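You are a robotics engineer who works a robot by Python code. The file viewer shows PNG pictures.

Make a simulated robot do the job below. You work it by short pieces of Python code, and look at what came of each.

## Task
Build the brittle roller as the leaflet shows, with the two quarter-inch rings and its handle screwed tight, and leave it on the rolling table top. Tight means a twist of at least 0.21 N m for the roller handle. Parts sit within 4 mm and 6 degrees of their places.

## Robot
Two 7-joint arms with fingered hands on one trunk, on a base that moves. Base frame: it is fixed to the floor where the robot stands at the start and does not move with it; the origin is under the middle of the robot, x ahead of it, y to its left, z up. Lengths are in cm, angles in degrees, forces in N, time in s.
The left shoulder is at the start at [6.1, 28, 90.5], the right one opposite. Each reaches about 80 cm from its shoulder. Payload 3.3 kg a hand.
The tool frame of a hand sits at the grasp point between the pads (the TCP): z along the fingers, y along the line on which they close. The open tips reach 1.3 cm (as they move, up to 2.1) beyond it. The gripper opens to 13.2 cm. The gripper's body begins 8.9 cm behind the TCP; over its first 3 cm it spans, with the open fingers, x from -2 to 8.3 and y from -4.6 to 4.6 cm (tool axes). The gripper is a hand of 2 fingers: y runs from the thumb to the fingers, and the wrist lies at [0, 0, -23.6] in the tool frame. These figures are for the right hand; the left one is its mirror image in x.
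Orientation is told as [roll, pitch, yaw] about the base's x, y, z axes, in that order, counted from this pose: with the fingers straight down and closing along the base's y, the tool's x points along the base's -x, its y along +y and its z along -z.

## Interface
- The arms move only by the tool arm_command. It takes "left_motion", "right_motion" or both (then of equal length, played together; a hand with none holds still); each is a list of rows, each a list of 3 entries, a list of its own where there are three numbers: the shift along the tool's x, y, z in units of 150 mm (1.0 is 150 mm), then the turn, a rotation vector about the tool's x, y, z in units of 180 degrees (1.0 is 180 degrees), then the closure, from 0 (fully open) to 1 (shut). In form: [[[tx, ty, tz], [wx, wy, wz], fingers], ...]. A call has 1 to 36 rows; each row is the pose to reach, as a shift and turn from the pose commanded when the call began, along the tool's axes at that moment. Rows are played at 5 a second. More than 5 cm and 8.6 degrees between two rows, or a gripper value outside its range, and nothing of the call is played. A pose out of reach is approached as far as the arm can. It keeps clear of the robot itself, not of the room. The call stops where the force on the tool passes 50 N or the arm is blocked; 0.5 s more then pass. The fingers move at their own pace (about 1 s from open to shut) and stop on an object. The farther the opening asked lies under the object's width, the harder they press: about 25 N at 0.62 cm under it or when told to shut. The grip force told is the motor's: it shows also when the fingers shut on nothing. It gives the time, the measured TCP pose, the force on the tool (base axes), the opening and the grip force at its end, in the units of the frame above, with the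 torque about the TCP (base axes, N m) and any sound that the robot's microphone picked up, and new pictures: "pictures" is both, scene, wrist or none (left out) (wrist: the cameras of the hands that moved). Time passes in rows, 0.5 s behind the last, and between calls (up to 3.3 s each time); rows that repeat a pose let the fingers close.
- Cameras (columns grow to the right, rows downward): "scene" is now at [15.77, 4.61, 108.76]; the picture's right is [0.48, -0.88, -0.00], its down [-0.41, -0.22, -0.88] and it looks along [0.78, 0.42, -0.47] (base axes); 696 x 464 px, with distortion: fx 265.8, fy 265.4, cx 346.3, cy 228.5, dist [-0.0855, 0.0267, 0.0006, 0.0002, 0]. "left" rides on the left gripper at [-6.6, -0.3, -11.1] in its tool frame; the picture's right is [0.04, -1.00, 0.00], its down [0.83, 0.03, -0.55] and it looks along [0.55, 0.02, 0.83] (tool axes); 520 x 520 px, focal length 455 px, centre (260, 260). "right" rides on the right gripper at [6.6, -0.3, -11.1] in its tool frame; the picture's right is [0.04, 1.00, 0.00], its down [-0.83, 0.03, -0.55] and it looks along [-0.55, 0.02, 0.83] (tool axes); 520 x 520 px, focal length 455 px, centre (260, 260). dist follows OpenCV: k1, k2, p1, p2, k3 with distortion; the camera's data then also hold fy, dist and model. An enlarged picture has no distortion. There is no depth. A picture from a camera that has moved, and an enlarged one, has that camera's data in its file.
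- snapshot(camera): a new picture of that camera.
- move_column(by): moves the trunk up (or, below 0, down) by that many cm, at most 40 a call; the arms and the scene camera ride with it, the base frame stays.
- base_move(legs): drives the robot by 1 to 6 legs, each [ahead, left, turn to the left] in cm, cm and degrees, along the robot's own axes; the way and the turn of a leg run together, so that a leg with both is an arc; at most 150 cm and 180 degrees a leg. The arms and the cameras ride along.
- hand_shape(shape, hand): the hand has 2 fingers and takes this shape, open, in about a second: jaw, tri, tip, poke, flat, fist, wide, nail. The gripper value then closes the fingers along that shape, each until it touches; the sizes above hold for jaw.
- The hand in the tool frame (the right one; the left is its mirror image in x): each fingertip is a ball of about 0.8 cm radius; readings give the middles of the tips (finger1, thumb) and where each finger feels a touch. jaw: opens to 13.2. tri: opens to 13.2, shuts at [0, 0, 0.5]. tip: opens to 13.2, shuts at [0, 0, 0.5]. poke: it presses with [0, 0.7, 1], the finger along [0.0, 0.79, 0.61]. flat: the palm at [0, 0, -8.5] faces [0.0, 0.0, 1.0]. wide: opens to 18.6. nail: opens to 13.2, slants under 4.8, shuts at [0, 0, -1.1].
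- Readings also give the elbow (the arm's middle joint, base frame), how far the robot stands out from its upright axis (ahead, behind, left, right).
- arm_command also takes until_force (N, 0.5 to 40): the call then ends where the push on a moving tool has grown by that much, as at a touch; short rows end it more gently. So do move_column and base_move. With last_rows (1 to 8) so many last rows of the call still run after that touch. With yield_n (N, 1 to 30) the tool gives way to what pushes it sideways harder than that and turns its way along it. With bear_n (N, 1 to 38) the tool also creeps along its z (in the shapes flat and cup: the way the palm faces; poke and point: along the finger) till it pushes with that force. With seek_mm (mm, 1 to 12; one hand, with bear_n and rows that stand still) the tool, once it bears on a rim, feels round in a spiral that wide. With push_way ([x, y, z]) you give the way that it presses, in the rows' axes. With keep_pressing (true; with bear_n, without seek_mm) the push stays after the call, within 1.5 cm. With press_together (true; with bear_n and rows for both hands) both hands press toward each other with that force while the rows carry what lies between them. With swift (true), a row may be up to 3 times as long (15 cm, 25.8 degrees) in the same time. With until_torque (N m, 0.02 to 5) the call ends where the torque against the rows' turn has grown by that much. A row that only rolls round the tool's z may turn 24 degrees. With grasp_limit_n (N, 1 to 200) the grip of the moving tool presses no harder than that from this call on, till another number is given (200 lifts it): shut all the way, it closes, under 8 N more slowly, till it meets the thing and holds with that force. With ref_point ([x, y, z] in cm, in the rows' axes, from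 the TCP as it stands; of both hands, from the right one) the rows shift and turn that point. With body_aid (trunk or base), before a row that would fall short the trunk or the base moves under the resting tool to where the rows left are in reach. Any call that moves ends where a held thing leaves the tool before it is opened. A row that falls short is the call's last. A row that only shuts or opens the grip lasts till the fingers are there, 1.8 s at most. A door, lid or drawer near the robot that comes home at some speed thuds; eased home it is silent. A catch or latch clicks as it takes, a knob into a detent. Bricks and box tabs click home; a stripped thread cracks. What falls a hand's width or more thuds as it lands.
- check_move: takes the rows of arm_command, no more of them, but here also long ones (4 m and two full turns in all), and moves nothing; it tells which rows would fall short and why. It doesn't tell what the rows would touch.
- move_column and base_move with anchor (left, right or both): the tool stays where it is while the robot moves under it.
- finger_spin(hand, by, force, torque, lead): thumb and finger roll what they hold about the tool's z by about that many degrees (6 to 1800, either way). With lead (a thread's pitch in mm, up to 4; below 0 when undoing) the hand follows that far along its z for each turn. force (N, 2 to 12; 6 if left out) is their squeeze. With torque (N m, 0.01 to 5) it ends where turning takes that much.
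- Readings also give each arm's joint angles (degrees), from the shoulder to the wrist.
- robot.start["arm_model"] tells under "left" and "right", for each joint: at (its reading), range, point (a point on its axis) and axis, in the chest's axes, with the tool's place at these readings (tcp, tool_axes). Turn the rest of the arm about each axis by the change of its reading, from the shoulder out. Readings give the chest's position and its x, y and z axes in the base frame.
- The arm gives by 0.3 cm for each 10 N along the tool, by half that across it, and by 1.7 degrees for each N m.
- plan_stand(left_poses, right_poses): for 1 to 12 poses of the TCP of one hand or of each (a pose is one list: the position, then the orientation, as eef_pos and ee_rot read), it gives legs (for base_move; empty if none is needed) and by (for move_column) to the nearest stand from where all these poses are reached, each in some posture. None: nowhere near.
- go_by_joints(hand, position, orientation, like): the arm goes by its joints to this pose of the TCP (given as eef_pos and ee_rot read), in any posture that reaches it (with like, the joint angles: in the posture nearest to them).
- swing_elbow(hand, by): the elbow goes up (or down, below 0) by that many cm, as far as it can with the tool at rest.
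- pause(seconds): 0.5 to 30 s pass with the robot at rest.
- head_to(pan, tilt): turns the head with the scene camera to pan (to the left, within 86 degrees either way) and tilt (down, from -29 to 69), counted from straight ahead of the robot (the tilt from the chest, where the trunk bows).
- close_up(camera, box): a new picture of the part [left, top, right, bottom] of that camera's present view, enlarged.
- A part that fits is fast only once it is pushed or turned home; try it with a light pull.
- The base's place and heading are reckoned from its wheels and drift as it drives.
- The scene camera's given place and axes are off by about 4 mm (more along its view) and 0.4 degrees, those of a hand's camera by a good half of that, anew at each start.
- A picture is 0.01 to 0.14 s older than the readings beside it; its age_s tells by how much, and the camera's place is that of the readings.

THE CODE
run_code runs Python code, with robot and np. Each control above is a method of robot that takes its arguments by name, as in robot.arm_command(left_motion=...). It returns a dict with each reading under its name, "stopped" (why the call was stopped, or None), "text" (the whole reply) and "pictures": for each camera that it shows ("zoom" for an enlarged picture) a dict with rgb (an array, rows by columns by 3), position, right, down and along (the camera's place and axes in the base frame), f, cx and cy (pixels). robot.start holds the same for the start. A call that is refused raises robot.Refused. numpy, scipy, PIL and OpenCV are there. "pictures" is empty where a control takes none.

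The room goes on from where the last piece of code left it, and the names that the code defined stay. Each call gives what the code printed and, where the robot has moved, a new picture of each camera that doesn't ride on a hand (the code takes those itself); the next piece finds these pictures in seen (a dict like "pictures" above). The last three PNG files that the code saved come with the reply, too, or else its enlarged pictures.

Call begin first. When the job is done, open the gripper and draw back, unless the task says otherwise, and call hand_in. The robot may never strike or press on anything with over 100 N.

Request:
begin()

```text
The code runs in /workdir/runs/start0.
time_s: 0.0
left_eef_pos: [29.16, 51.74, 98.52]
left_ee_rot: [-0.1, 0.1, -0.1]
left_contact_force: [-0.9, -0.8, 0.6]
left_ft_torque: [0.0, 0.01, -0.02]
left_grip_width: 13.2
left_grasp_force: 0.0
left_shape: jaw
left_fingertips: [[0.08, 7.46, 0.46], [0.12, -7.49, 0.46]]
left_joint angles: [162.3, 2.1, 118.7, 67.8, -78.5, 115.0, 134.5]
left_elbow: [21.53, 31.42, 115.0]
right_eef_pos: [27.83, 5.63, 98.6]
right_ee_rot: [0.1, 0.0, -0.1]
right_contact_force: [0.8, 0.4, -0.4]
right_ft_torque: [0.02, -0.01, 0.02]
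right_grip_width: 13.21
right_grasp_force: 0.1
right_shape: jaw
right_fingertips: [[0.01, 7.38, 0.54], [0.02, -7.42, 0.55]]
right_joint angles: [160.2, -19.4, -113.7, 46.3, 59.6, 114.9, -147.0]
right_elbow: [20.89, -15.63, 112.73]
trunk travel left (down, up): [-19.0, 57.1]
robot x, y, heading: [-0.13, 0.12, 0.0]
stands out: [39.5, 28.0, 60.1, 34.5]
chest position: [4.49, 0.11, 90.82]
chest axes: [[0.9793, -0.0004, -0.2024], [0.0, 1.0, -0.002], [0.2024, 0.002, 0.9793]]
head pan, tilt: [28.4, 27.8]
at 0 s; pictures: scene
```

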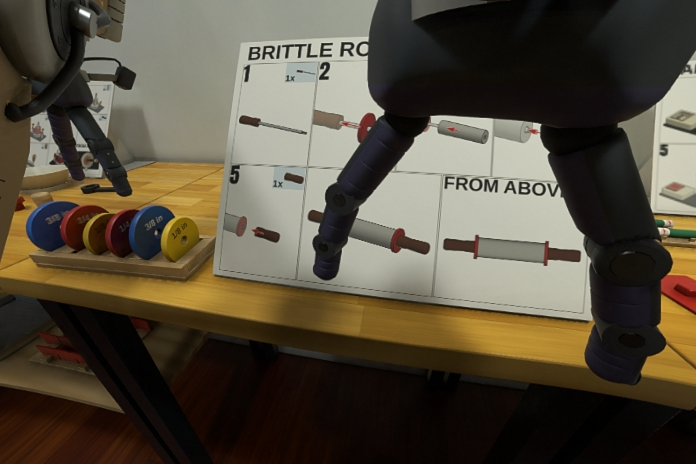

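```python
import json, os
from PIL import Image
print(robot.start.keys())
print({k:v for k,v in robot.start.items() if k not in ('pictures','text')})
def save(p,name):
    Image.fromarray(p['rgb']).save(name)
for c in ['left','right']:
    r=robot.snapshot(camera=c)
    p=r['pictures'][c]
    print({k:v for k,v in p.items() if k!='rgb'})
    save(p,c+'.png')
print({k:v for k,v in robot.start['pictures']['scene'].items() if k!='rgb'})
```

```text
dict_keys(['stopped', 'text', 'time_s', 'left_eef_pos', 'left_ee_rot', 'left_contact_force', 'left_ft_torque', 'left_grip_width', 'left_grasp_force', 'left_shape', 'left_fingertips', 'left_joint angles', 'left_elbow', 'right_eef_pos', 'right_ee_rot', 'right_contact_force', 'right_ft_torque', 'right_grip_width', 'right_grasp_force', 'right_shape', 'right_fingertips', 'right_joint angles', 'right_elbow', 'trunk travel left (down, up)', 'robot x, y, heading', 'stands out', 'chest position', 'chest axes', 'head pan, tilt', 'pictures', 'arm_model'])
{'stopped': None, 'time_s': 0.0, 'left_eef_pos': [29.16, 51.74, 98.52], 'left_ee_rot': [-0.1, 0.1, -0.1], 'left_contact_force': [-0.9, -0.8, 0.6], 'left_ft_torque': [0.0, 0.01, -0.02], 'left_grip_width': 13.2, 'left_grasp_force': 0.0, 'left_shape': 'jaw', 'left_fingertips': [[0.08, 7.46, 0.46], [0.12, -7.49, 0.46]], 'left_joint angles': [162.3, 2.1, 118.7, 67.8, -78.5, 115.0, 134.5], 'left_elbow': [21.53, 31.42, 115.0], 'right_eef_pos': [27.83, 5.63, 98.6], 'right_ee_rot': [0.1, 0.0, -0.1], 'right_contact_force': [0.8, 0.4, -0.4], 'right_ft_torque': [0.02, -0.01, 0.02], 'right_grip_width': 13.21, 'right_grasp_force': 0.1, 'right_shape': 'jaw', 'right_fingertips': [[0.01, 7.38, 0.54], [0.02, -7.42, 0.55]], 'right_joint angles': [160.2, -19.4, -113.7, 46.3, 59.6, 114.9, -147.0], 'right_elbow':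 [20.89, -15.63, 112.73], 'trunk travel left (down, up)': [-19.0, 57.1], 'robot x, y, heading': [-0.13, 0.12, 0.0], 'stands out': [39.5, 28.0, 60.1, 34.5], 'chest position': [4.49, 0.11, 90.82], 'chest axes': [[0.9793, -0.0004, -0.2024], [0.0, 1.0, -0.002], [0.2024, 0.002, 0.9793]], 'head pan, tilt': [28.4, 27.8], 'arm_model': {'left': {'at': [162.28, 2.1, 118.72, 67.83, -78.52, 114.98, 134.49], 'range': [[-66.0, 170.0], [-23.0, 147.0], [-147.0, 147.0], [2.0, 144.0], [-84.0, 84.0], [-115.0, 115.0], [-172.0, 172.0]], 'point': [[1.63, 21.24, 0.08], [1.63, 27.84, 0.1], [4.25, 28.15, 8.42], [11.65, 31.34, 27.36], [22.42, 46.83, 33.99], [17.33, 51.32, 35.99], [18.45, 51.34, 30.6]], 'axis': [[0.0004, -1.0, -0.002], [-0.9537, -0.001, 0.3007], [-0.3005, -0.0348, -0.9531], [-0.8419, 0.4794, 0.2479], [-0.1092, 0.2986, -0.9481], [-0.6855, -0.7133, -0.1458], [-0.2051, -0.0029, 0.9787]], 'slides': [False, False, False, False, False, False, False], 'tcp': [22.17, 51.39, 12.86], 'tool_axes': [[-0.9787, 0.0, -0.2051], [-0.0006, 1.0, 0.0029], [0.2051, 0.0029, -0.9787]]}, 'right': {'at': [160.18, -19.44, -113.7, 46.29, 59.56, 114.86, -146.99], 'range': [[-66.0, 170.0], [-23.0, 147.0], [-147.0, 147.0], [2.0, 144.0], [-84.0, 84.0], [-115.0, 115.0], [-172.0, 172.0]], 'point': [[1.65, -21.6, 0.0], [1.65, -28.2, -0.01], [4.41, -25.31, 7.75], [11.64, -16.11, 24.68], [20.02, -0.22, 33.47], [15.98, 5.15, 35.7], [17.11, 5.18, 30.32]], 'axis': [[0.0004, -1.0, -0.002], [0.942, 0.001, -0.3355], [0.3162, 0.3312, 0.889], [-0.9076, 0.3783, 0.1819], [0.0378, -0.3579, 0.933], [-0.8203, -0.5444, -0.1756], [0.2056, 0.0058, -0.9786]], 'slides': [False, False, False, False, False, False, False], 'tcp': [20.84, 5.29, 12.57], 'tool_axes': [[-0.9786, 0.0005, -0.2056], [-0.0007, 1.0, 0.0058], [0.2056, 0.0058, -0.9786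]]}}}
{'position': array([ 35.75,  51.52, 109.59]), 'right': array([-0.0418, -0.9992,  0.0014]), 'down': array([-0.8314,  0.0356,  0.5545]), 'along': array([-0.5541,  0.022 , -0.8321]), 'f': 454.6, 'cx': 260.0, 'cy': 260.0, 'age_s': 0.029}
{'position': array([ 21.28,   5.37, 109.81]), 'right': array([-0.0417,  0.9992,  0.0011]), 'down': array([0.8325, 0.0341, 0.5529]), 'along': array([ 0.5524,  0.0239, -0.8332]), 'f': 454.6, 'cx': 260.0, 'cy': 260.0, 'age_s': 0.024}
{'position': array([ 15.77,   4.61, 108.76]), 'right': array([ 4.761e-01, -8.794e-01, -1.000e-04]), 'down': array([-0.413 , -0.2235, -0.8829]), 'along': array([ 0.7764,  0.4204, -0.4696]), 'f': 265.8, 'cx': 346.3, 'cy': 228.5, 'fy': 265.4, 'dist': array([-0.0855,  0.0267,  0.0006,  0.0002,  0.    ]), 'model': 'radial', 'age_s': 0.034}
at 0 s; pictures: left.png, right.png
```

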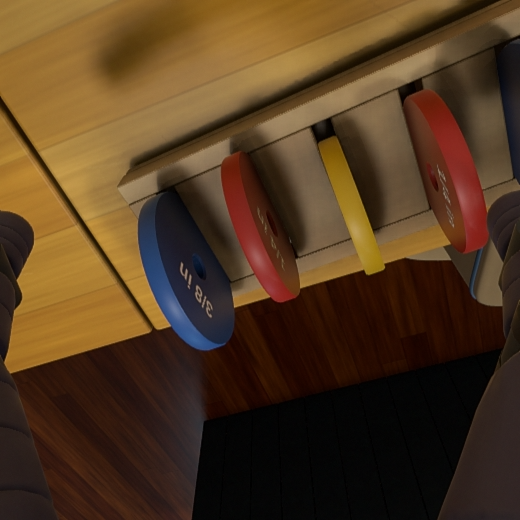

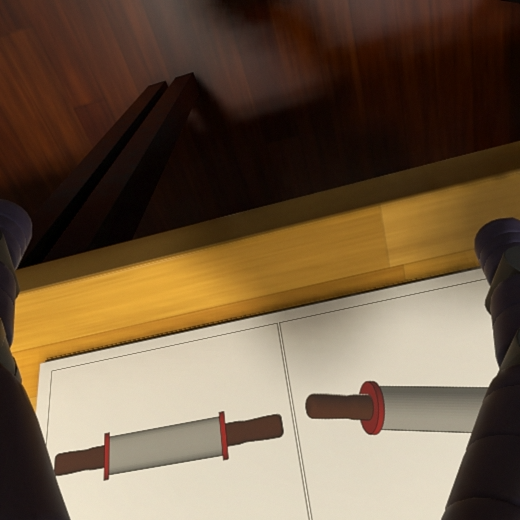

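```python
from scipy.spatial.transform import Rotation as Rot
import cv2
R0=np.diag([-1.,1,-1])
def e2R(e): return Rot.from_euler('xyz',e,degrees=True).as_matrix()@R0
def R2e(R): return Rot.from_matrix(R@R0.T).as_euler('xyz',degrees=True)
S={'last':robot.start}
def upd(r):
    if 'left_eef_pos' in r: S['last']=r
    return r
def pose(h):
    r=S['last']; return np.array(r[h+'_eef_pos'],float), e2R(r[h+'_ee_rot'])
def brief(r,hs=('left','right')):
    print('t',r.get('time_s'),'stopped',r.get('stopped'))
    for h in hs:
        if h+'_eef_pos' in r:
            print(' ',h,r[h+'_eef_pos'],r[h+'_ee_rot'],'F',r[h+'_contact_force'],'T',r[h+'_ft_torque'],'w',r[h+'_grip_width'],'gf',r[h+'_grasp_force'])
def ray(p,u,v):
    x=(u-p['cx'])/p['f']; y=(v-p['cy'])/p.get('fy',p['f'])
    if 'dist' in p and p['dist'] is not None and np.any(p['dist']):
        K=np.array([[p['f'],0,p['cx']],[0,p.get('fy',p['f']),p['cy']],[0,0,1]])
        x,y=cv2.undistortPointsIter(np.array([[[u,v]]],float),K,np.array(p['dist'],float),None,None,(3,50,1e-9))[0,0]
    d=np.array(p['along'])+x*np.array(p['right'])+y*np.array(p['down'])
    return np.array(p['position'],float),d/np.linalg.norm(d)
def onz(p,u,v,z):
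    o,d=ray(p,u,v); return o+d*(z-o[2])/d[2]
def tri(obs):
    A=np.zeros((3,3));b=np.zeros(3);rs=[]
    for p,u,v in obs:
        o,d=ray(p,u,v);M=np.eye(3)-np.outer(d,d);A+=M;b+=M@o;rs.append((o,M))
    x=np.linalg.solve(A,b)
    return x,[float(np.linalg.norm(M@(x-o))) for o,M in rs]
def proj(p,X):
    X=np.atleast_2d(np.array(X,float))-np.array(p['position'])
    z=X@np.array(p['along']);x=X@np.array(p['right'])/z;y=X@np.array(p['down'])/z
    if 'dist' in p and p['dist'] is not None:
        k1,k2,p1,p2,k3=p['dist'];r2=x*x+y*y;f=1+k1*r2+k2*r2*r2+k3*r2**3
        x,y=x*f+2*p1*x*y+p2*(r2+2*x*x),y*f+p1*(r2+2*y*y)+2*p2*x*y
    return np.stack([p['cx']+p['f']*x,p['cy']+p.get('fy',p['f'])*y],-1).squeeze()
P={}
r=upd(robot.head_to(pan=-30,tilt=25)); P['a']=r['pictures']['scene']; save(P['a'],'a.png')
r=upd(robot.head_to(pan=70,tilt=25)); P['b']=r['pictures']['scene']; save(P['b'],'b.png')
r=upd(robot.head_to(pan=-75,tilt=25)); P['c']=r['pictures']['scene']; save(P['c'],'c.png')
print(r['text'])
```

```text
time_s: 8.3
left_eef_pos: [29.17, 51.74, 98.5]
left_ee_rot: [-0.1, 0.1, -0.1]
left_contact_force: [0.2, -0.2, -0.3]
left_ft_torque: [0.0, -0.02, -0.05]
left_grip_width: 13.2
left_grasp_force: 0.1
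left_shape: jaw
left_fingertips: [[0.08, 7.46, 0.46], [0.12, -7.49, 0.46]]
left_joint angles: [162.2, 2.1, 118.7, 67.8, -78.4, 115.0, 134.5]
left_elbow: [21.53, 31.42, 115.0]
right_eef_pos: [27.84, 5.62, 98.6]
right_ee_rot: [0.0, 0.1, -0.1]
right_contact_force: [-0.5, -0.7, 0.5]
right_ft_torque: [0.0, -0.01, -0.02]
right_grip_width: 13.21
right_grasp_force: 0.0
right_shape: jaw
right_fingertips: [[0.01, 7.38, 0.54], [0.02, -7.42, 0.55]]
right_joint angles: [160.1, -19.5, -113.6, 46.2, 59.3, 115.0, -147.1]
right_elbow: [20.89, -15.63, 112.73]
trunk travel left (down, up): [-19.0, 57.1]
robot x, y, heading: [-0.13, 0.12, 0.0]
stands out: [39.6, 28.0, 60.1, 34.5]
chest position: [4.49, 0.1, 90.82]
chest axes: [[0.9793, -0.0004, -0.2023], [0.0, 1.0, -0.0019], [0.2023, 0.0019, 0.9793]]
head pan, tilt: [-74.9, 24.9]
at 8 s; pictures: scene, a.png, b.png, c.png
```

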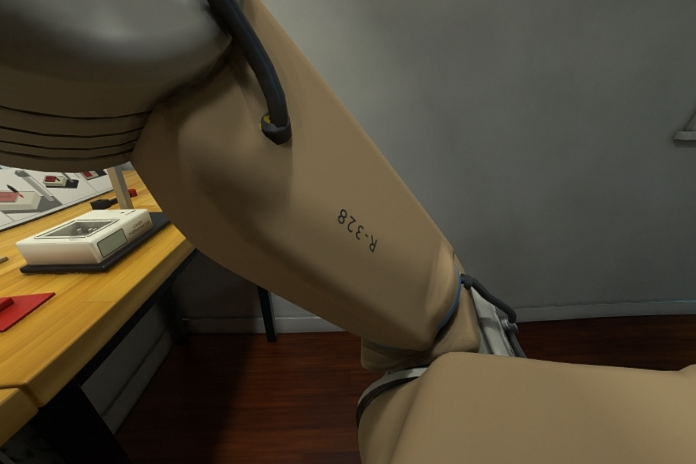

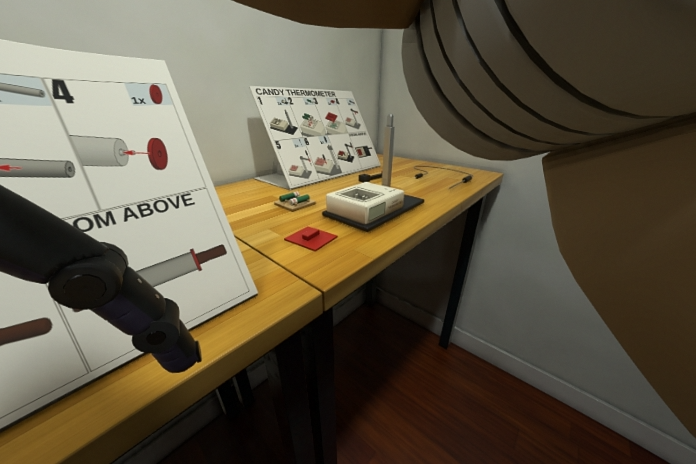

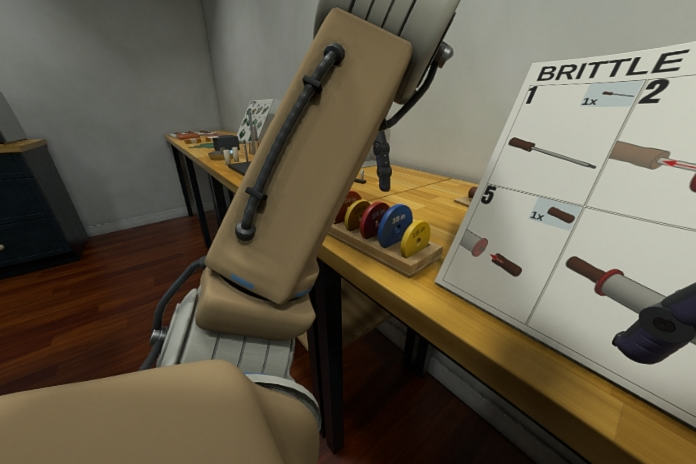

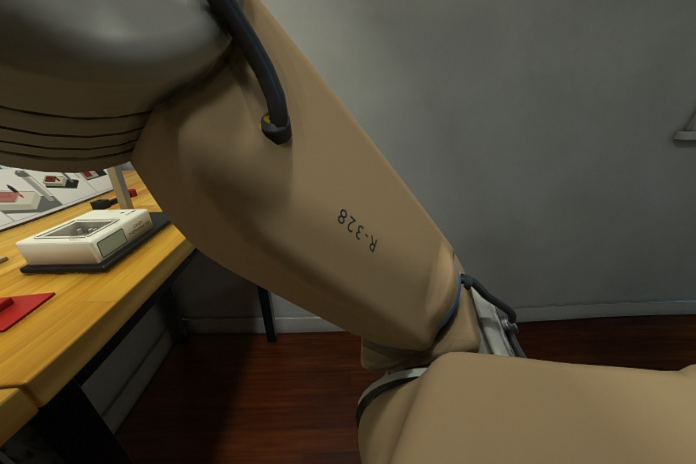

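```python
r=upd(robot.move_column(by=30)); print(r['text'])
r=upd(robot.head_to(pan=25,tilt=45)); P['a']=r['pictures']['scene']; save(P['a'],'a.png')
print({k:v for k,v in P['a'].items() if k!='rgb'})
for c in ['left','right']:
    P[c]=robot.snapshot(camera=c)['pictures'][c]; save(P[c],c+'.png')
```

```text
time_s: 12.4
left_eef_pos: [29.24, 51.81, 128.42]
left_ee_rot: [-0.3, 0.2, -0.1]
left_contact_force: [-0.4, -0.6, -0.1]
left_ft_torque: [0.0, 0.03, 0.01]
left_grip_width: 13.2
left_grasp_force: 0.1
left_shape: jaw
left_fingertips: [[0.08, 7.46, 0.46], [0.12, -7.49, 0.46]]
left_joint angles: [148.9, 3.9, 122.8, 60.2, -72.9, 116.0, 145.3]
left_elbow: [19.24, 32.18, 144.16]
right_eef_pos: [25.24, 5.68, 130.77]
right_ee_rot: [0.2, -5.1, 0.1]
right_contact_force: [1.2, 0.7, -0.4]
right_ft_torque: [-0.02, -0.01, 0.0]
right_grip_width: 13.21
right_grasp_force: 0.0
right_shape: jaw
right_fingertips: [[0.01, 7.38, 0.54], [0.02, -7.42, 0.55]]
right_joint angles: [156.3, -19.6, -119.8, 44.7, 52.8, 111.4, -158.6]
right_elbow: [15.09, -15.85, 143.9]
trunk travel left (down, up): [-49.0, 27.1]
robot x, y, heading: [-0.13, 0.12, 0.0]
stands out: [38.5, 28.0, 60.2, 34.4]
chest position: [0.82, 0.22, 120.61]
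chest axes: [[0.9997, 0.0, -0.0259], [0.0, 1.0, -0.002], [0.0259, 0.002, 0.9997]]
head pan, tilt: [-74.9, 24.9]
the right hand was carried 2.6 cm aside
{'position': array([  9.55,   3.75, 136.25]), 'right': array([ 4.233e-01, -9.060e-01,  6.000e-04]), 'down': array([-0.6433, -0.301 , -0.704 ]), 'along': array([ 0.638 ,  0.2976, -0.7102]), 'f': 265.8, 'cx': 346.3, 'cy': 228.5, 'fy': 265.4, 'dist': array([-0.0855,  0.0267,  0.0006,  0.0002,  0.    ]), 'model': 'radial', 'age_s': 0.042}
at 15 s; pictures: scene, a.png, left.png, right.png
```

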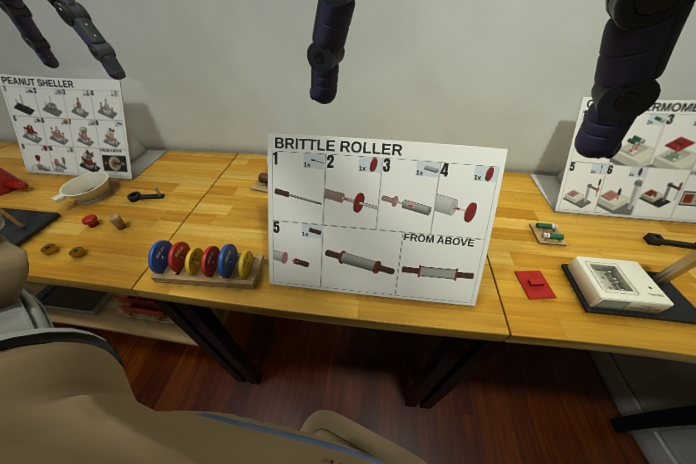

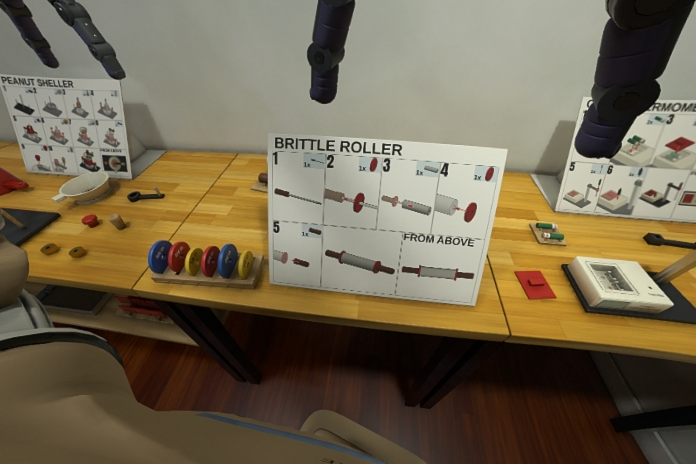

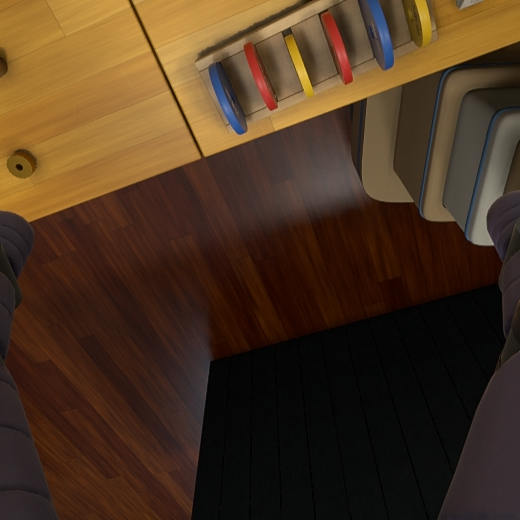

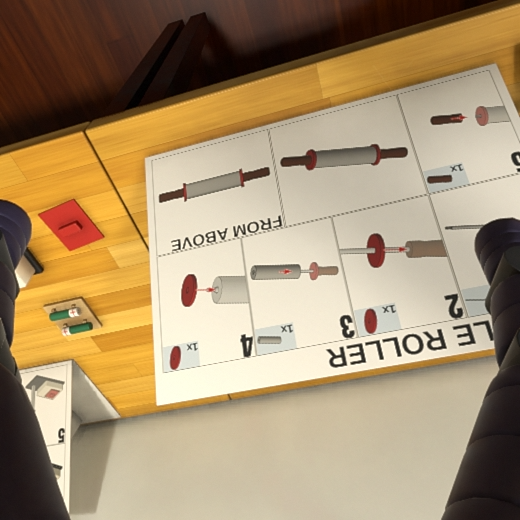

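```python
def zoom(cam,box,name):
    r=robot.close_up(camera=cam,box=box); p=r['pictures']['zoom']; P[name]=p; save(p,name+'.png'); return p
z=zoom('scene',[265,130,395,225],'z1'); print(z['rgb'].shape)
zoom('scene',[380,140,510,235],'z2')
zoom('scene',[265,210,495,310],'z3')
```

```text
(460, 696, 3)
at 15 s; pictures: z1.png, z2.png, z3.png
```

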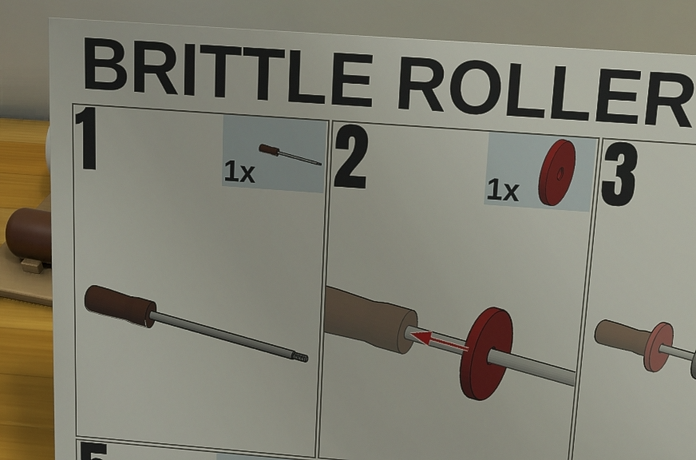

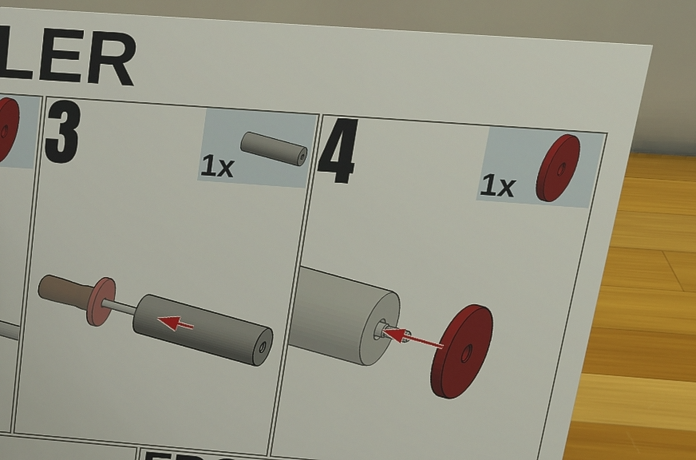

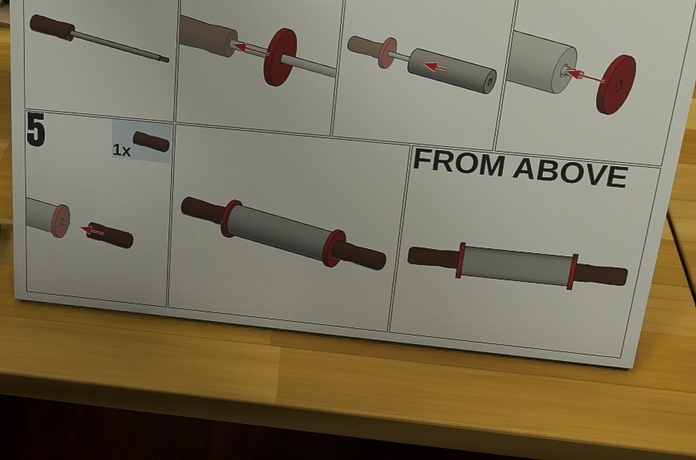

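```python
pl0=dict(position=[35.75,51.52,109.59],right=[-0.0418,-0.9992,0.0014],down=[-0.8314,0.0356,0.5545],along=[-0.5541,0.022,-0.8321],f=454.6,cx=260,cy=260)
print(tri([(pl0,153,330),(P['left'],203,157),(P['a'],136,294)]))
ps0=robot.start['pictures']['scene']
print('leaf BL',tri([(ps0,213,275),(P['a'],269,283),(P['right'],496,64)]))
print('leaf BR',tri([(P['a'],476,306),(P['right'],146,157)]))
print('leaf TR',tri([(P['a'],507,149),(P['right'],157,405)]))
print('leaf TL',tri([(P['a'],268,134),(ps0,241,42)]))
print('seam R',tri([(P['a'],511,338),(P['right'],85,128)]))
r=upd(robot.move_column(by=26)); brief(r)
r=upd(robot.head_to(pan=25,tilt=52)); P['b']=r['pictures']['scene']; save(P['b'],'b.png')
print({k:v for k,v in P['b'].items() if k!='rgb'})
```

```text
(array([15.81402786, 59.05676393, 86.52770217]), [0.7363378164712446, 0.131688648488797, 0.8461565919527099])
leaf BL (array([31.2844513 , 32.59833047, 87.54035686]), [0.10542274883735649, 0.2865905904109412, 0.22747891091798186])
leaf BR (array([45.04976674, -8.92476493, 86.46916902]), [0.6130071294860491, 0.613007129486048])
leaf TR (array([ 59.89551448,  -3.96393598, 113.76743114]), [0.35730926803864355, 0.35730926803864727])
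leaf TL (array([ 44.71369866,  35.80733604, 114.75886398]), [0.002696368467055609, 0.002696368467054602])
seam R (array([ 42.69112968, -17.35061275,  83.37255681]), [0.6414567389033943, 0.6414567389033966])
t 18.3 stopped None
  left [29.33, 51.84, 154.38] [-0.2, -0.1, 0.1] F [-0.3, -0.5, -0.6] T [0.04, 0.0, 0.05] w 13.2 gf 0.1
  right [25.2, 5.86, 156.83] [0.3, -5.3, 0.0] F [0.1, 1.0, 0.2] T [0.0, 0.02, 0.0] w 13.21 gf 0.1
{'position': array([  8.3 ,   3.54, 161.42]), 'right': array([ 4.234e-01, -9.059e-01,  7.000e-04]), 'down': array([-0.7158, -0.335 , -0.6128]), 'along': array([ 0.5553,  0.259 , -0.7903]), 'f': 265.8, 'cx': 346.3, 'cy': 228.5, 'fy': 265.4, 'dist': array([-0.0855,  0.0267,  0.0006,  0.0002,  0.    ]), 'model': 'radial', 'age_s': 0.041}
at 19 s; pictures: scene, b.png
```

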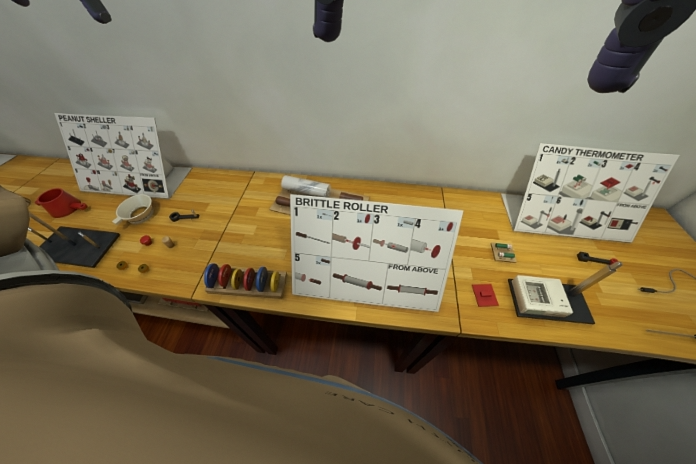

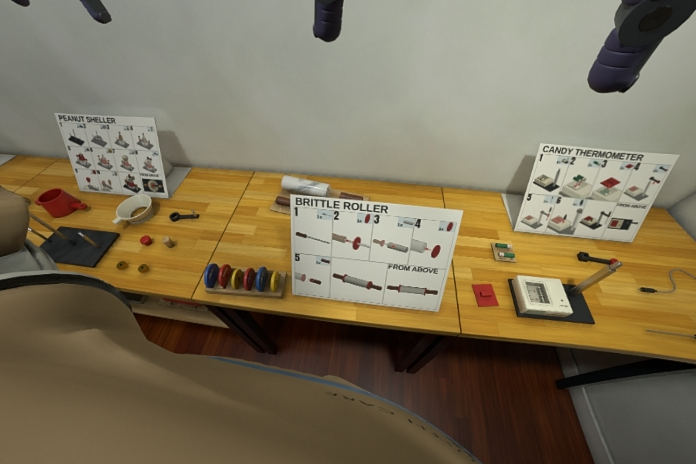

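```python
zoom('scene',[260,160,380,240],'z1')
zoom('scene',[190,240,310,320],'z2')
p=P['b']
for n,uv in dict(FL=(191,298),FR=(461,333),BL=(254,171),BR=(442,187),lBL=(292,294),lBR=(438,313),barL=(283,187),barR=(328,193),hL=(277,203),hR=(365,201)).items():
    print(n,onz(p,*uv,86.5).round(1))
print(tri([(P['a'],507,149),(p,463,210)]),tri([(P['a'],268,134),(p,290,195)]),tri([(P['a'],476,306),(p,438,313)]))
```

```text
FL [16.6 59.6 86.5]
FR [ 41.  -16.5  86.5]
BL [72.7 78.  86.5]
BR [97.3  1.6 86.5]
lBL [31.3 32.3 86.5]
lBR [44.1 -9.2 86.5]
barL [69.5 60.7 86.5]
barR [74.1 42.3 86.5]
hL [60.9 57.8 86.5]
hR [76.3 27.2 86.5]
(array([ 58.14275496,  -4.05414892, 114.62568603]), [0.02197773563379049, 0.021977735633798512]) (array([ 44.77948819,  35.92684743, 114.69886703]), [0.04133814356864661, 0.04133814356861786]) (array([42.10004132, -8.44882009, 90.64993095]), [0.011007114744785102, 0.011007114744789331])
at 19 s; pictures: z1.png, z2.png
```

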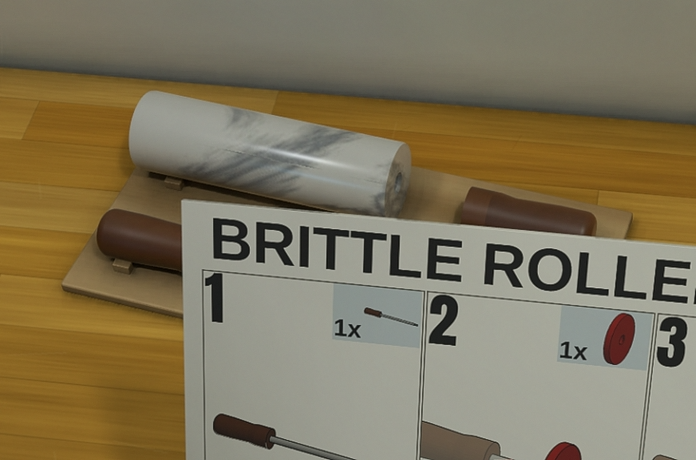

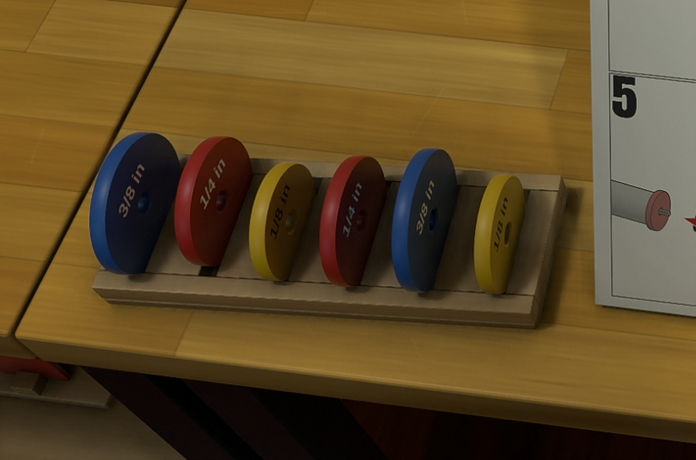

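```python
for c in ['left','right']:
    P[c]=robot.snapshot(camera=c)['pictures'][c]; save(P[c],c+'.png')
r=upd(robot.head_to(pan=5,tilt=69)); P['c']=r['pictures']['scene']
print(r['text'])
```

```text
time_s: 20.6
left_eef_pos: [29.36, 51.84, 154.38]
left_ee_rot: [-0.2, -0.1, 0.1]
left_contact_force: [0.0, 0.3, -0.1]
left_ft_torque: [0.01, 0.02, 0.02]
left_grip_width: 13.2
left_grasp_force: 0.1
left_shape: jaw
left_fingertips: [[0.08, 7.46, 0.46], [0.12, -7.49, 0.46]]
left_joint angles: [147.6, 4.0, 123.9, 59.6, -73.5, 115.6, 145.9]
left_elbow: [19.0, 32.53, 170.2]
right_eef_pos: [25.19, 5.85, 156.87]
right_ee_rot: [0.3, -5.3, 0.0]
right_contact_force: [-0.1, -0.9, -0.6]
right_ft_torque: [0.02, -0.03, 0.03]
right_grip_width: 13.21
right_grasp_force: 0.0
right_shape: jaw
right_fingertips: [[0.01, 7.38, 0.54], [0.02, -7.42, 0.55]]
right_joint angles: [156.2, -19.5, -122.4, 45.6, 50.2, 109.1, -162.9]
right_elbow: [13.93, -16.28, 170.68]
trunk travel left (down, up): [-75.0, 1.1]
robot x, y, heading: [-0.13, 0.12, 0.0]
stands out: [38.4, 28.0, 60.2, 34.4]
chest position: [0.42, 0.3, 146.54]
chest axes: [[1.0, 0.0, -0.0025], [0.0, 1.0, -0.002], [0.0025, 0.002, 1.0]]
head pan, tilt: [5.1, 68.7]
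at 21 s; pictures: scene, left.png, right.png
```

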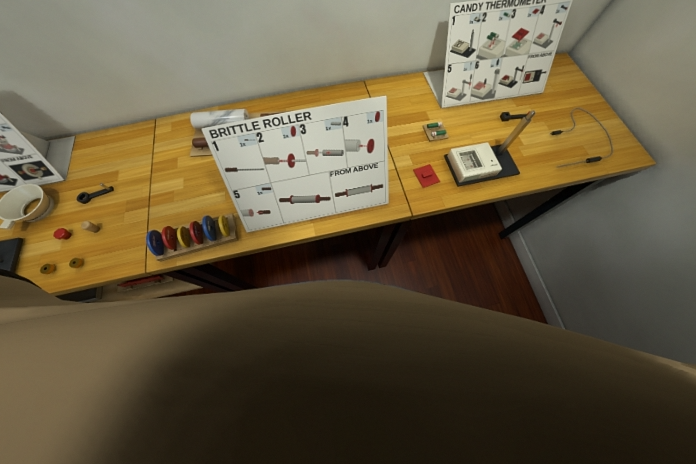

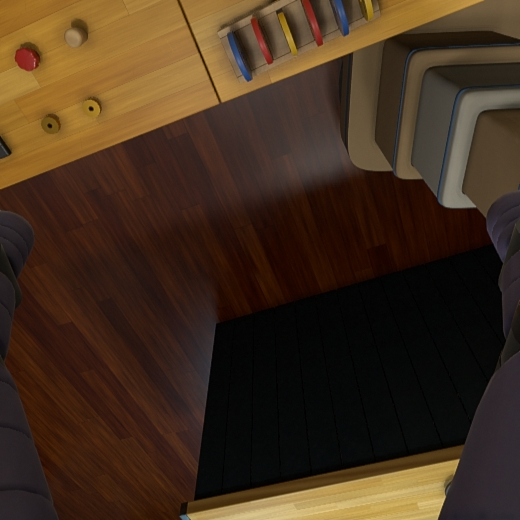

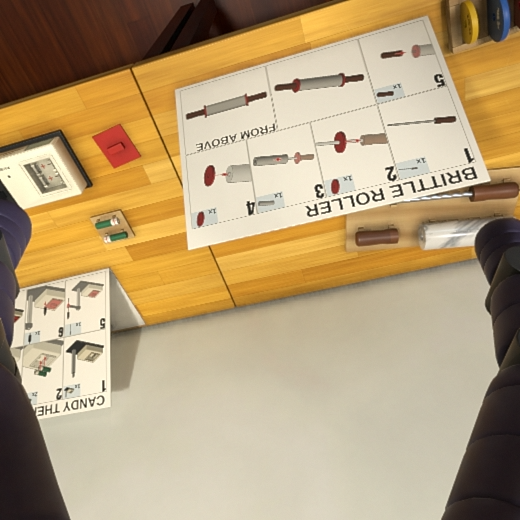

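```python
print(onz(P['left'],350,168,20),onz(P['left'],395,178,40),onz(P['left'],440,208,65),onz(P['left'],186,505,88),onz(P['left'],216,324,0))
r=upd(robot.base_move(legs=[[-5,0,0],[0,0,110]])); print(r['text'])
r=upd(robot.head_to(pan=-15,tilt=35)); P['c']=r['pictures']['scene']; save(P['c'],'c.png')
r=upd(robot.head_to(pan=40,tilt=35)); P['d']=r['pictures']['scene']; save(P['d'],'d.png')
r=upd(robot.head_to(pan=85,tilt=35)); P['e']=r['pictures']['scene']
```

```text
[-24.03039345  23.51053896  20.        ] [-19.48603695  13.86864195  40.        ] [-16.88349191   9.34333961  65.        ] [-107.16870451   80.93517931   88.        ] [-109.15269014   78.64038874    0.        ]
time_s: 25.9
left_eef_pos: [-63.55, 11.04, 154.48]
left_ee_rot: [-0.1, 0.0, 108.8]
left_contact_force: [-0.1, 0.1, 0.9]
left_ft_torque: [-0.01, 0.01, 0.01]
left_grip_width: 13.2
left_grasp_force: 0.1
left_shape: jaw
left_fingertips: [[0.08, 7.46, 0.46], [0.12, -7.49, 0.46]]
left_joint angles: [147.5, 4.0, 123.8, 59.5, -73.1, 115.8, 146.2]
left_elbow: [-41.83, 7.44, 170.17]
right_eef_pos: [-18.62, 22.08, 156.91]
right_ee_rot: [0.2, -5.1, 108.7]
right_contact_force: [0.1, -0.3, 0.4]
right_ft_torque: [0.02, 0.03, -0.01]
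right_grip_width: 13.21
right_grasp_force: 0.1
right_shape: jaw
right_fingertips: [[0.01, 7.38, 0.54], [0.02, -7.42, 0.55]]
right_joint angles: [156.2, -19.4, -122.4, 45.6, 50.3, 109.1, -163.0]
right_elbow: [5.76, 18.44, 170.47]
trunk travel left (down, up): [-74.8, 1.3]
robot x, y, heading: [-4.85, -0.07, 109.0]
stands out: [38.4, 29.0, 60.2, 34.3]
chest position: [-5.44, 0.31, 146.53]
chest axes: [[-0.3218, 0.9468, -0.0023], [-0.9468, -0.3218, -0.0023], [-0.0029, 0.0015, 1.0]]
head pan, tilt: [5.1, 68.7]
at 30 s; pictures: scene, c.png, d.png
```

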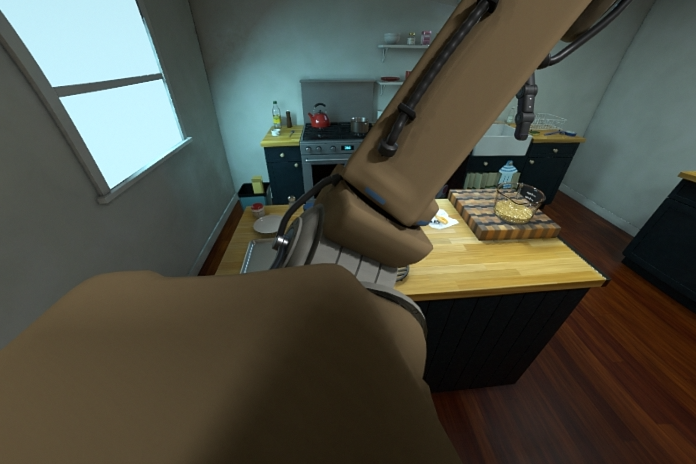

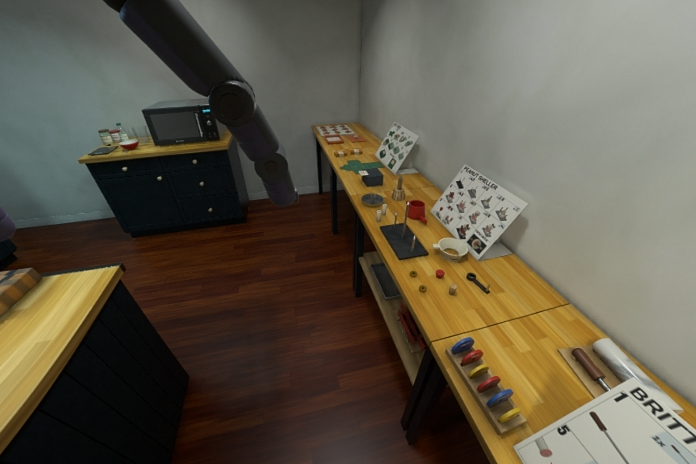

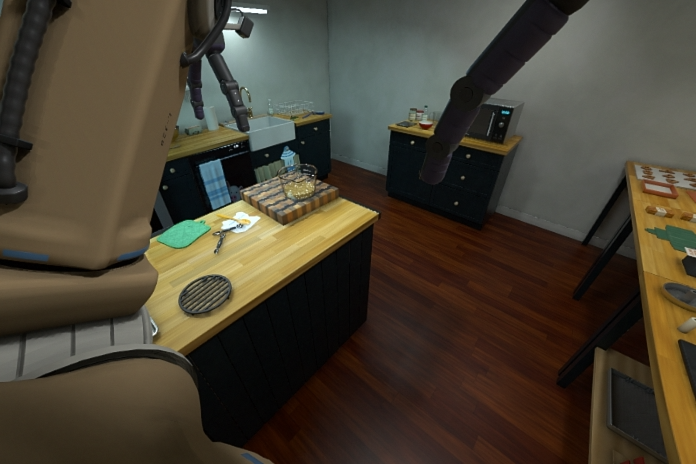

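```python
TH=np.radians(17.9)
U=np.array([np.cos(TH),np.sin(TH),0]);V=np.array([-np.sin(TH),np.cos(TH),0]);Z=np.array([0,0,1.])
TB=np.stack([U,V,Z],1)
def T(x): return np.array(x,float)@TB   # base->table
def B(x): return TB@np.array(x,float)   # table->base
def drive_to(u,v,hd=17.9,**kw):
    x,y,h=S['last']['robot x, y, heading']
    d=B([u,v,0])[:2]-[x,y]; c,s=np.cos(np.radians(h)),np.sin(np.radians(h))
    legs=[[float(c*d[0]+s*d[1]),float(-s*d[0]+c*d[1]),0]]
    if abs(hd-h)>0.5: legs.append([0,0,float(hd-h)])
    return upd(robot.base_move(legs=legs,**kw))
r=upd(robot.head_to(pan=0,tilt=55))
r=upd(robot.base_move(legs=[[0,0,-91.1]])); print(r['robot x, y, heading'])
r=drive_to(4,18); print(r['text'])
P['left']=robot.snapshot(camera='left')['pictures']['left']; save(P['left'],'left.png')
P['right']=robot.snapshot(camera='right')['pictures']['right']; save(P['right'],'right.png')
```

```text
[-5.62, -0.21, 18.5]
time_s: 39.1
left_eef_pos: [11.15, 76.69, 154.4]
left_ee_rot: [-0.2, 0.1, 17.6]
left_contact_force: [0.4, -0.3, 0.0]
left_ft_torque: [-0.01, 0.02, -0.03]
left_grip_width: 13.2
left_grasp_force: 0.1
left_shape: jaw
left_fingertips: [[0.08, 7.46, 0.46], [0.12, -7.49, 0.46]]
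left_joint angles: [147.4, 4.1, 123.7, 59.4, -73.0, 115.8, 146.3]
left_elbow: [7.13, 55.11, 170.2]
right_eef_pos: [21.25, 31.5, 156.97]
right_ee_rot: [0.4, -5.2, 17.6]
right_contact_force: [0.6, -0.6, -0.4]
right_ft_torque: [-0.01, 0.0, -0.03]
right_grip_width: 13.21
right_grasp_force: 0.0
right_shape: jaw
right_fingertips: [[0.01, 7.38, 0.54], [0.02, -7.42, 0.55]]
right_joint angles: [156.1, -19.6, -122.4, 45.3, 50.0, 109.2, -163.1]
right_elbow: [17.1, 7.55, 170.29]
trunk travel left (down, up): [-74.8, 1.3]
robot x, y, heading: [-1.32, 18.21, 17.6]
stands out: [38.4, 29.9, 60.2, 34.4]
chest position: [-0.71, 18.82, 146.61]
chest axes: [[0.9531, 0.3027, -0.0024], [-0.3027, 0.9531, -0.0016], [0.0018, 0.0023, 1.0]]
head pan, tilt: [0.1, 55.1]
at 39 s; pictures: scene, left.png, right.png
```

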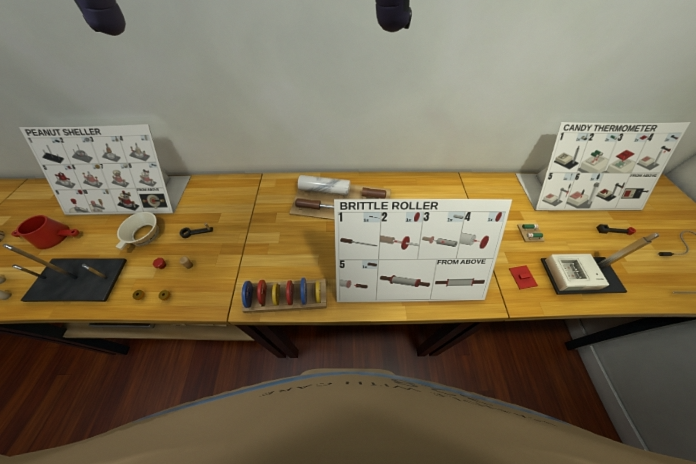

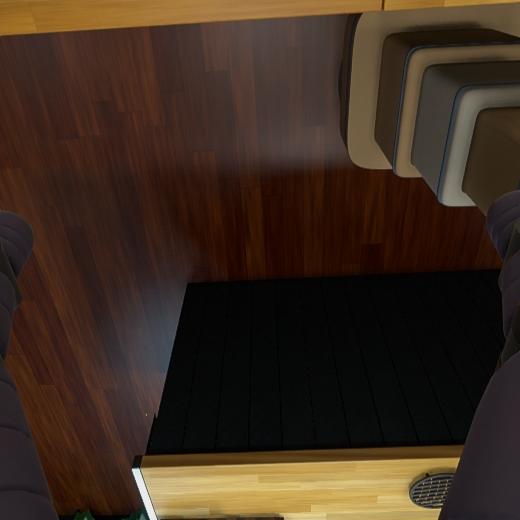

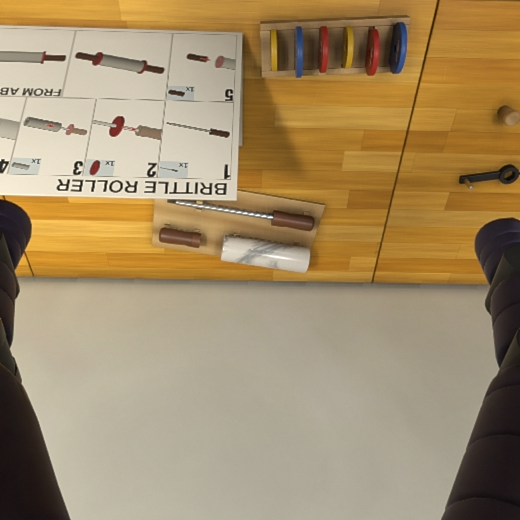

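```python
G={'left':0.0,'right':0.0}
def rows_to(h,pos,R=None,grip=None,step=3.0,astep=6.0,n=None,hold=0,start=None):
    p0,Rc=pose(h) if start is None else start
    if R is None: R=Rc
    if pos is None: pos=p0
    g=G[h] if grip is None else grip
    d=Rc.T@(np.array(pos,float)-p0); w=Rot.from_matrix(Rc.T@R).as_rotvec(degrees=True)
    if n is None: n=int(max(1,np.ceil(np.linalg.norm(d)/step),np.ceil(np.linalg.norm(w)/astep)))
    rows=[[list(map(float,d*(i/n)/15)),list(map(float,w*(i/n)/180)),float(g)] for i in range(1,n+1)]
    return rows+[rows[-1]]*hold
def move(h,pos=None,R=None,grip=None,step=3.0,astep=6.0,hold=0,pics='none',q=False,**kw):
    p0,Rc=pose(h)
    if R is None: R=Rc
    if pos is None: pos=p0
    rows=rows_to(h,pos,R,grip,step,astep,hold=hold)
    if len(rows)>36:
        rows=rows_to(h,pos,R,grip,n=36-hold,hold=hold)
    r=upd(robot.arm_command(**{h+'_motion':rows},pictures=pics,**kw))
    if grip is not None: G[h]=grip
    p1,R1=pose(h)
    if not q:
        print(h,'at T',T(p1).round(2),'err',T(p1-pos).round(2),'aerr',round(np.degrees(Rot.from_matrix(R1@R.T).magnitude()),1),'F',T(r[h+'_contact_force']).round(1),'w',r[h+'_grip_width'],'gf',r[h+'_grasp_force'],'stop',r['stopped'])
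        extra(r)
    return r
KEYS=('time_s','left_','right_','trunk travel','robot x','stands out','chest ','head pan')
def extra(r):
    for l in r['text'].split('\n'):
        if not l.startswith(KEYS): print('   >',l)
def chk(h,pos,R):
    r=robot.check_move(**{h+'_motion':rows_to(h,pos,R,n=8)}); print(r['text']); return r
def RT(z,y):
    # tool rotation from table-frame z (fingers) and y (closing) directions
    z=B(z);z/=np.linalg.norm(z);y=B(y);y-=z*(y@z);y/=np.linalg.norm(y)
    return np.stack([np.cross(y,z),y,z],1)
def snap(c,name=None):
    p=robot.snapshot(camera=c)['pictures'][c]; name=name or c; P[name]=p; save(p,name+'.png'); return p
P['s1']=seen['scene']; P['r1']=P['right']
zoom('right',[145,150,335,340],'z1')
zoom('scene',[280,160,400,240],'z2')
zoom('right',[255,0,415,120],'z3')
print(T(pose('left')[0]),T(pose('right')[0]))
```

```text
[ 34.18145662  69.55074855 154.4       ] [ 29.90311454  23.44389559 156.97      ]
at 39 s; pictures: z1.png, z2.png, z3.png
```

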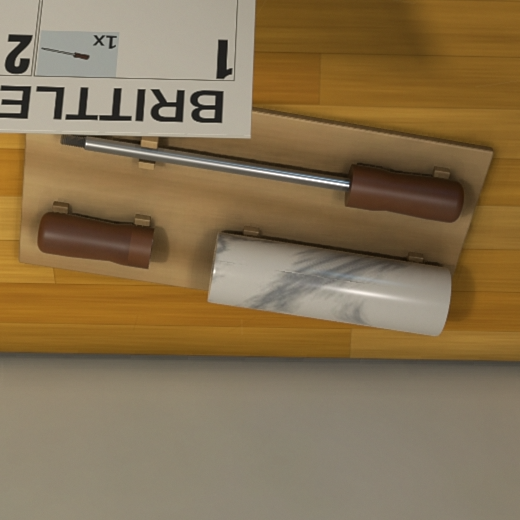

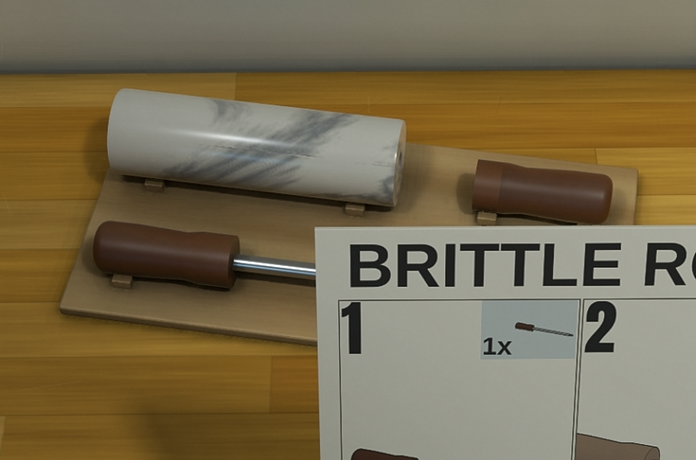

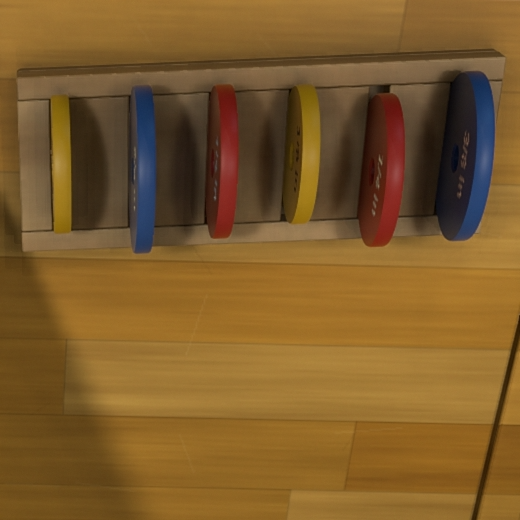

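```python
def tT(obs):
    x,e=tri(obs); return T(x).round(2),np.round(e,2)
a,b=P['z1'],P['z2']
for n,(p,q) in dict(trayNL=((492,151),(60,308)),trayFR=((20,262),(638,168)),axEnd=((463,199),(93,248)),axJ=((349,186),(235,263)),barR=((213,267),(400,162)),barL=((446,300),(113,133)),hOpen=((152,246),(475,186)),hEnd=((38,232),(612,198))).items():
    print(n,tT([(a,*p),(b,*q)]))
print('rod tip',T(onz(a,61,139,90.3)))
s=P['s1']
for n,uv in dict(FL=(227,322),FR=(508,317),BL=(262,173),BR=(459,172),lBL=(337,301),lBR=(485,299),legL=(293,357),legR=(420,356)).items():
    print(n,T(onz(s,*uv,0 if 'leg' in n else 87)).round(1))
print(tT([(s,335,199),(P['r1'],236,200)]),tT([(s,262,173),(P['r1'],372,282)]),tT([(s,337,301),(P['r1'],243,32)]))
print(T(onz(P['r1'],241,145,87)))
```

```text
trayNL (array([74.14, 39.07, 83.32]), array([0.19, 0.19]))
trayFR (array([87.17,  0.15, 82.42]), array([0.42, 0.42]))
axEnd (array([77.  , 36.83, 85.95]), array([0.2, 0.2]))
axJ (array([77.7 , 27.9 , 83.53]), array([0.26, 0.26]))
barR (array([84.26, 16.97, 86.19]), array([0.33, 0.33]))
barL (array([86.69, 36.41, 86.58]), array([0.22, 0.22]))
hOpen (array([83.28, 11.89, 84.86]), array([0.35, 0.35]))
hEnd (array([82.24,  2.67, 84.78]), array([0.35, 0.35]))
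rod tip [69.82039442  6.87084542 90.3       ]
FL [33.2 51.1 87. ]
FR [ 34. -28.  87.]
BL [92.1 51.6 87. ]
BR [ 92.7 -28.2  87. ]
lBL [39.5 20.6 87. ]
lBR [ 39.5 -22.8  87. ]
legL [37.4 47.7  0. ]
legR [ 37.5 -23.8   0. ]
(array([ 56.38,  20.91, 111.63]), array([0.29, 0.29])) (array([95.22, 53.18, 83.97]), array([0.23, 0.23])) (array([40.54, 20.94, 83.64]), array([0.29, 0.29]))
[59.15420438 21.14398652 87.        ]
at 39 s; pictures: none, as the robot has not moved
```

```python
Rl=RT([0,0,-1],[-0.8,0.6,0])
chk('left',B([18,72,135]),Rl)
```

```text
left hand would fall short: row 2, 3, 4, 5, 6, 7, 8 (row 2: joint 3, 5 at its end (1 is at the shoulder); short by 3.0 cm and 6.0 degrees; another posture of the arm reaches the last pose; with body_aid the robot looks for a place from which the rows are in reach)
left fingertips at the last pose, as now bent (base frame): [[-12.1, 76.3, 134.7], [2.0, 71.5, 134.7]]
at 39 s; pictures: scene
```

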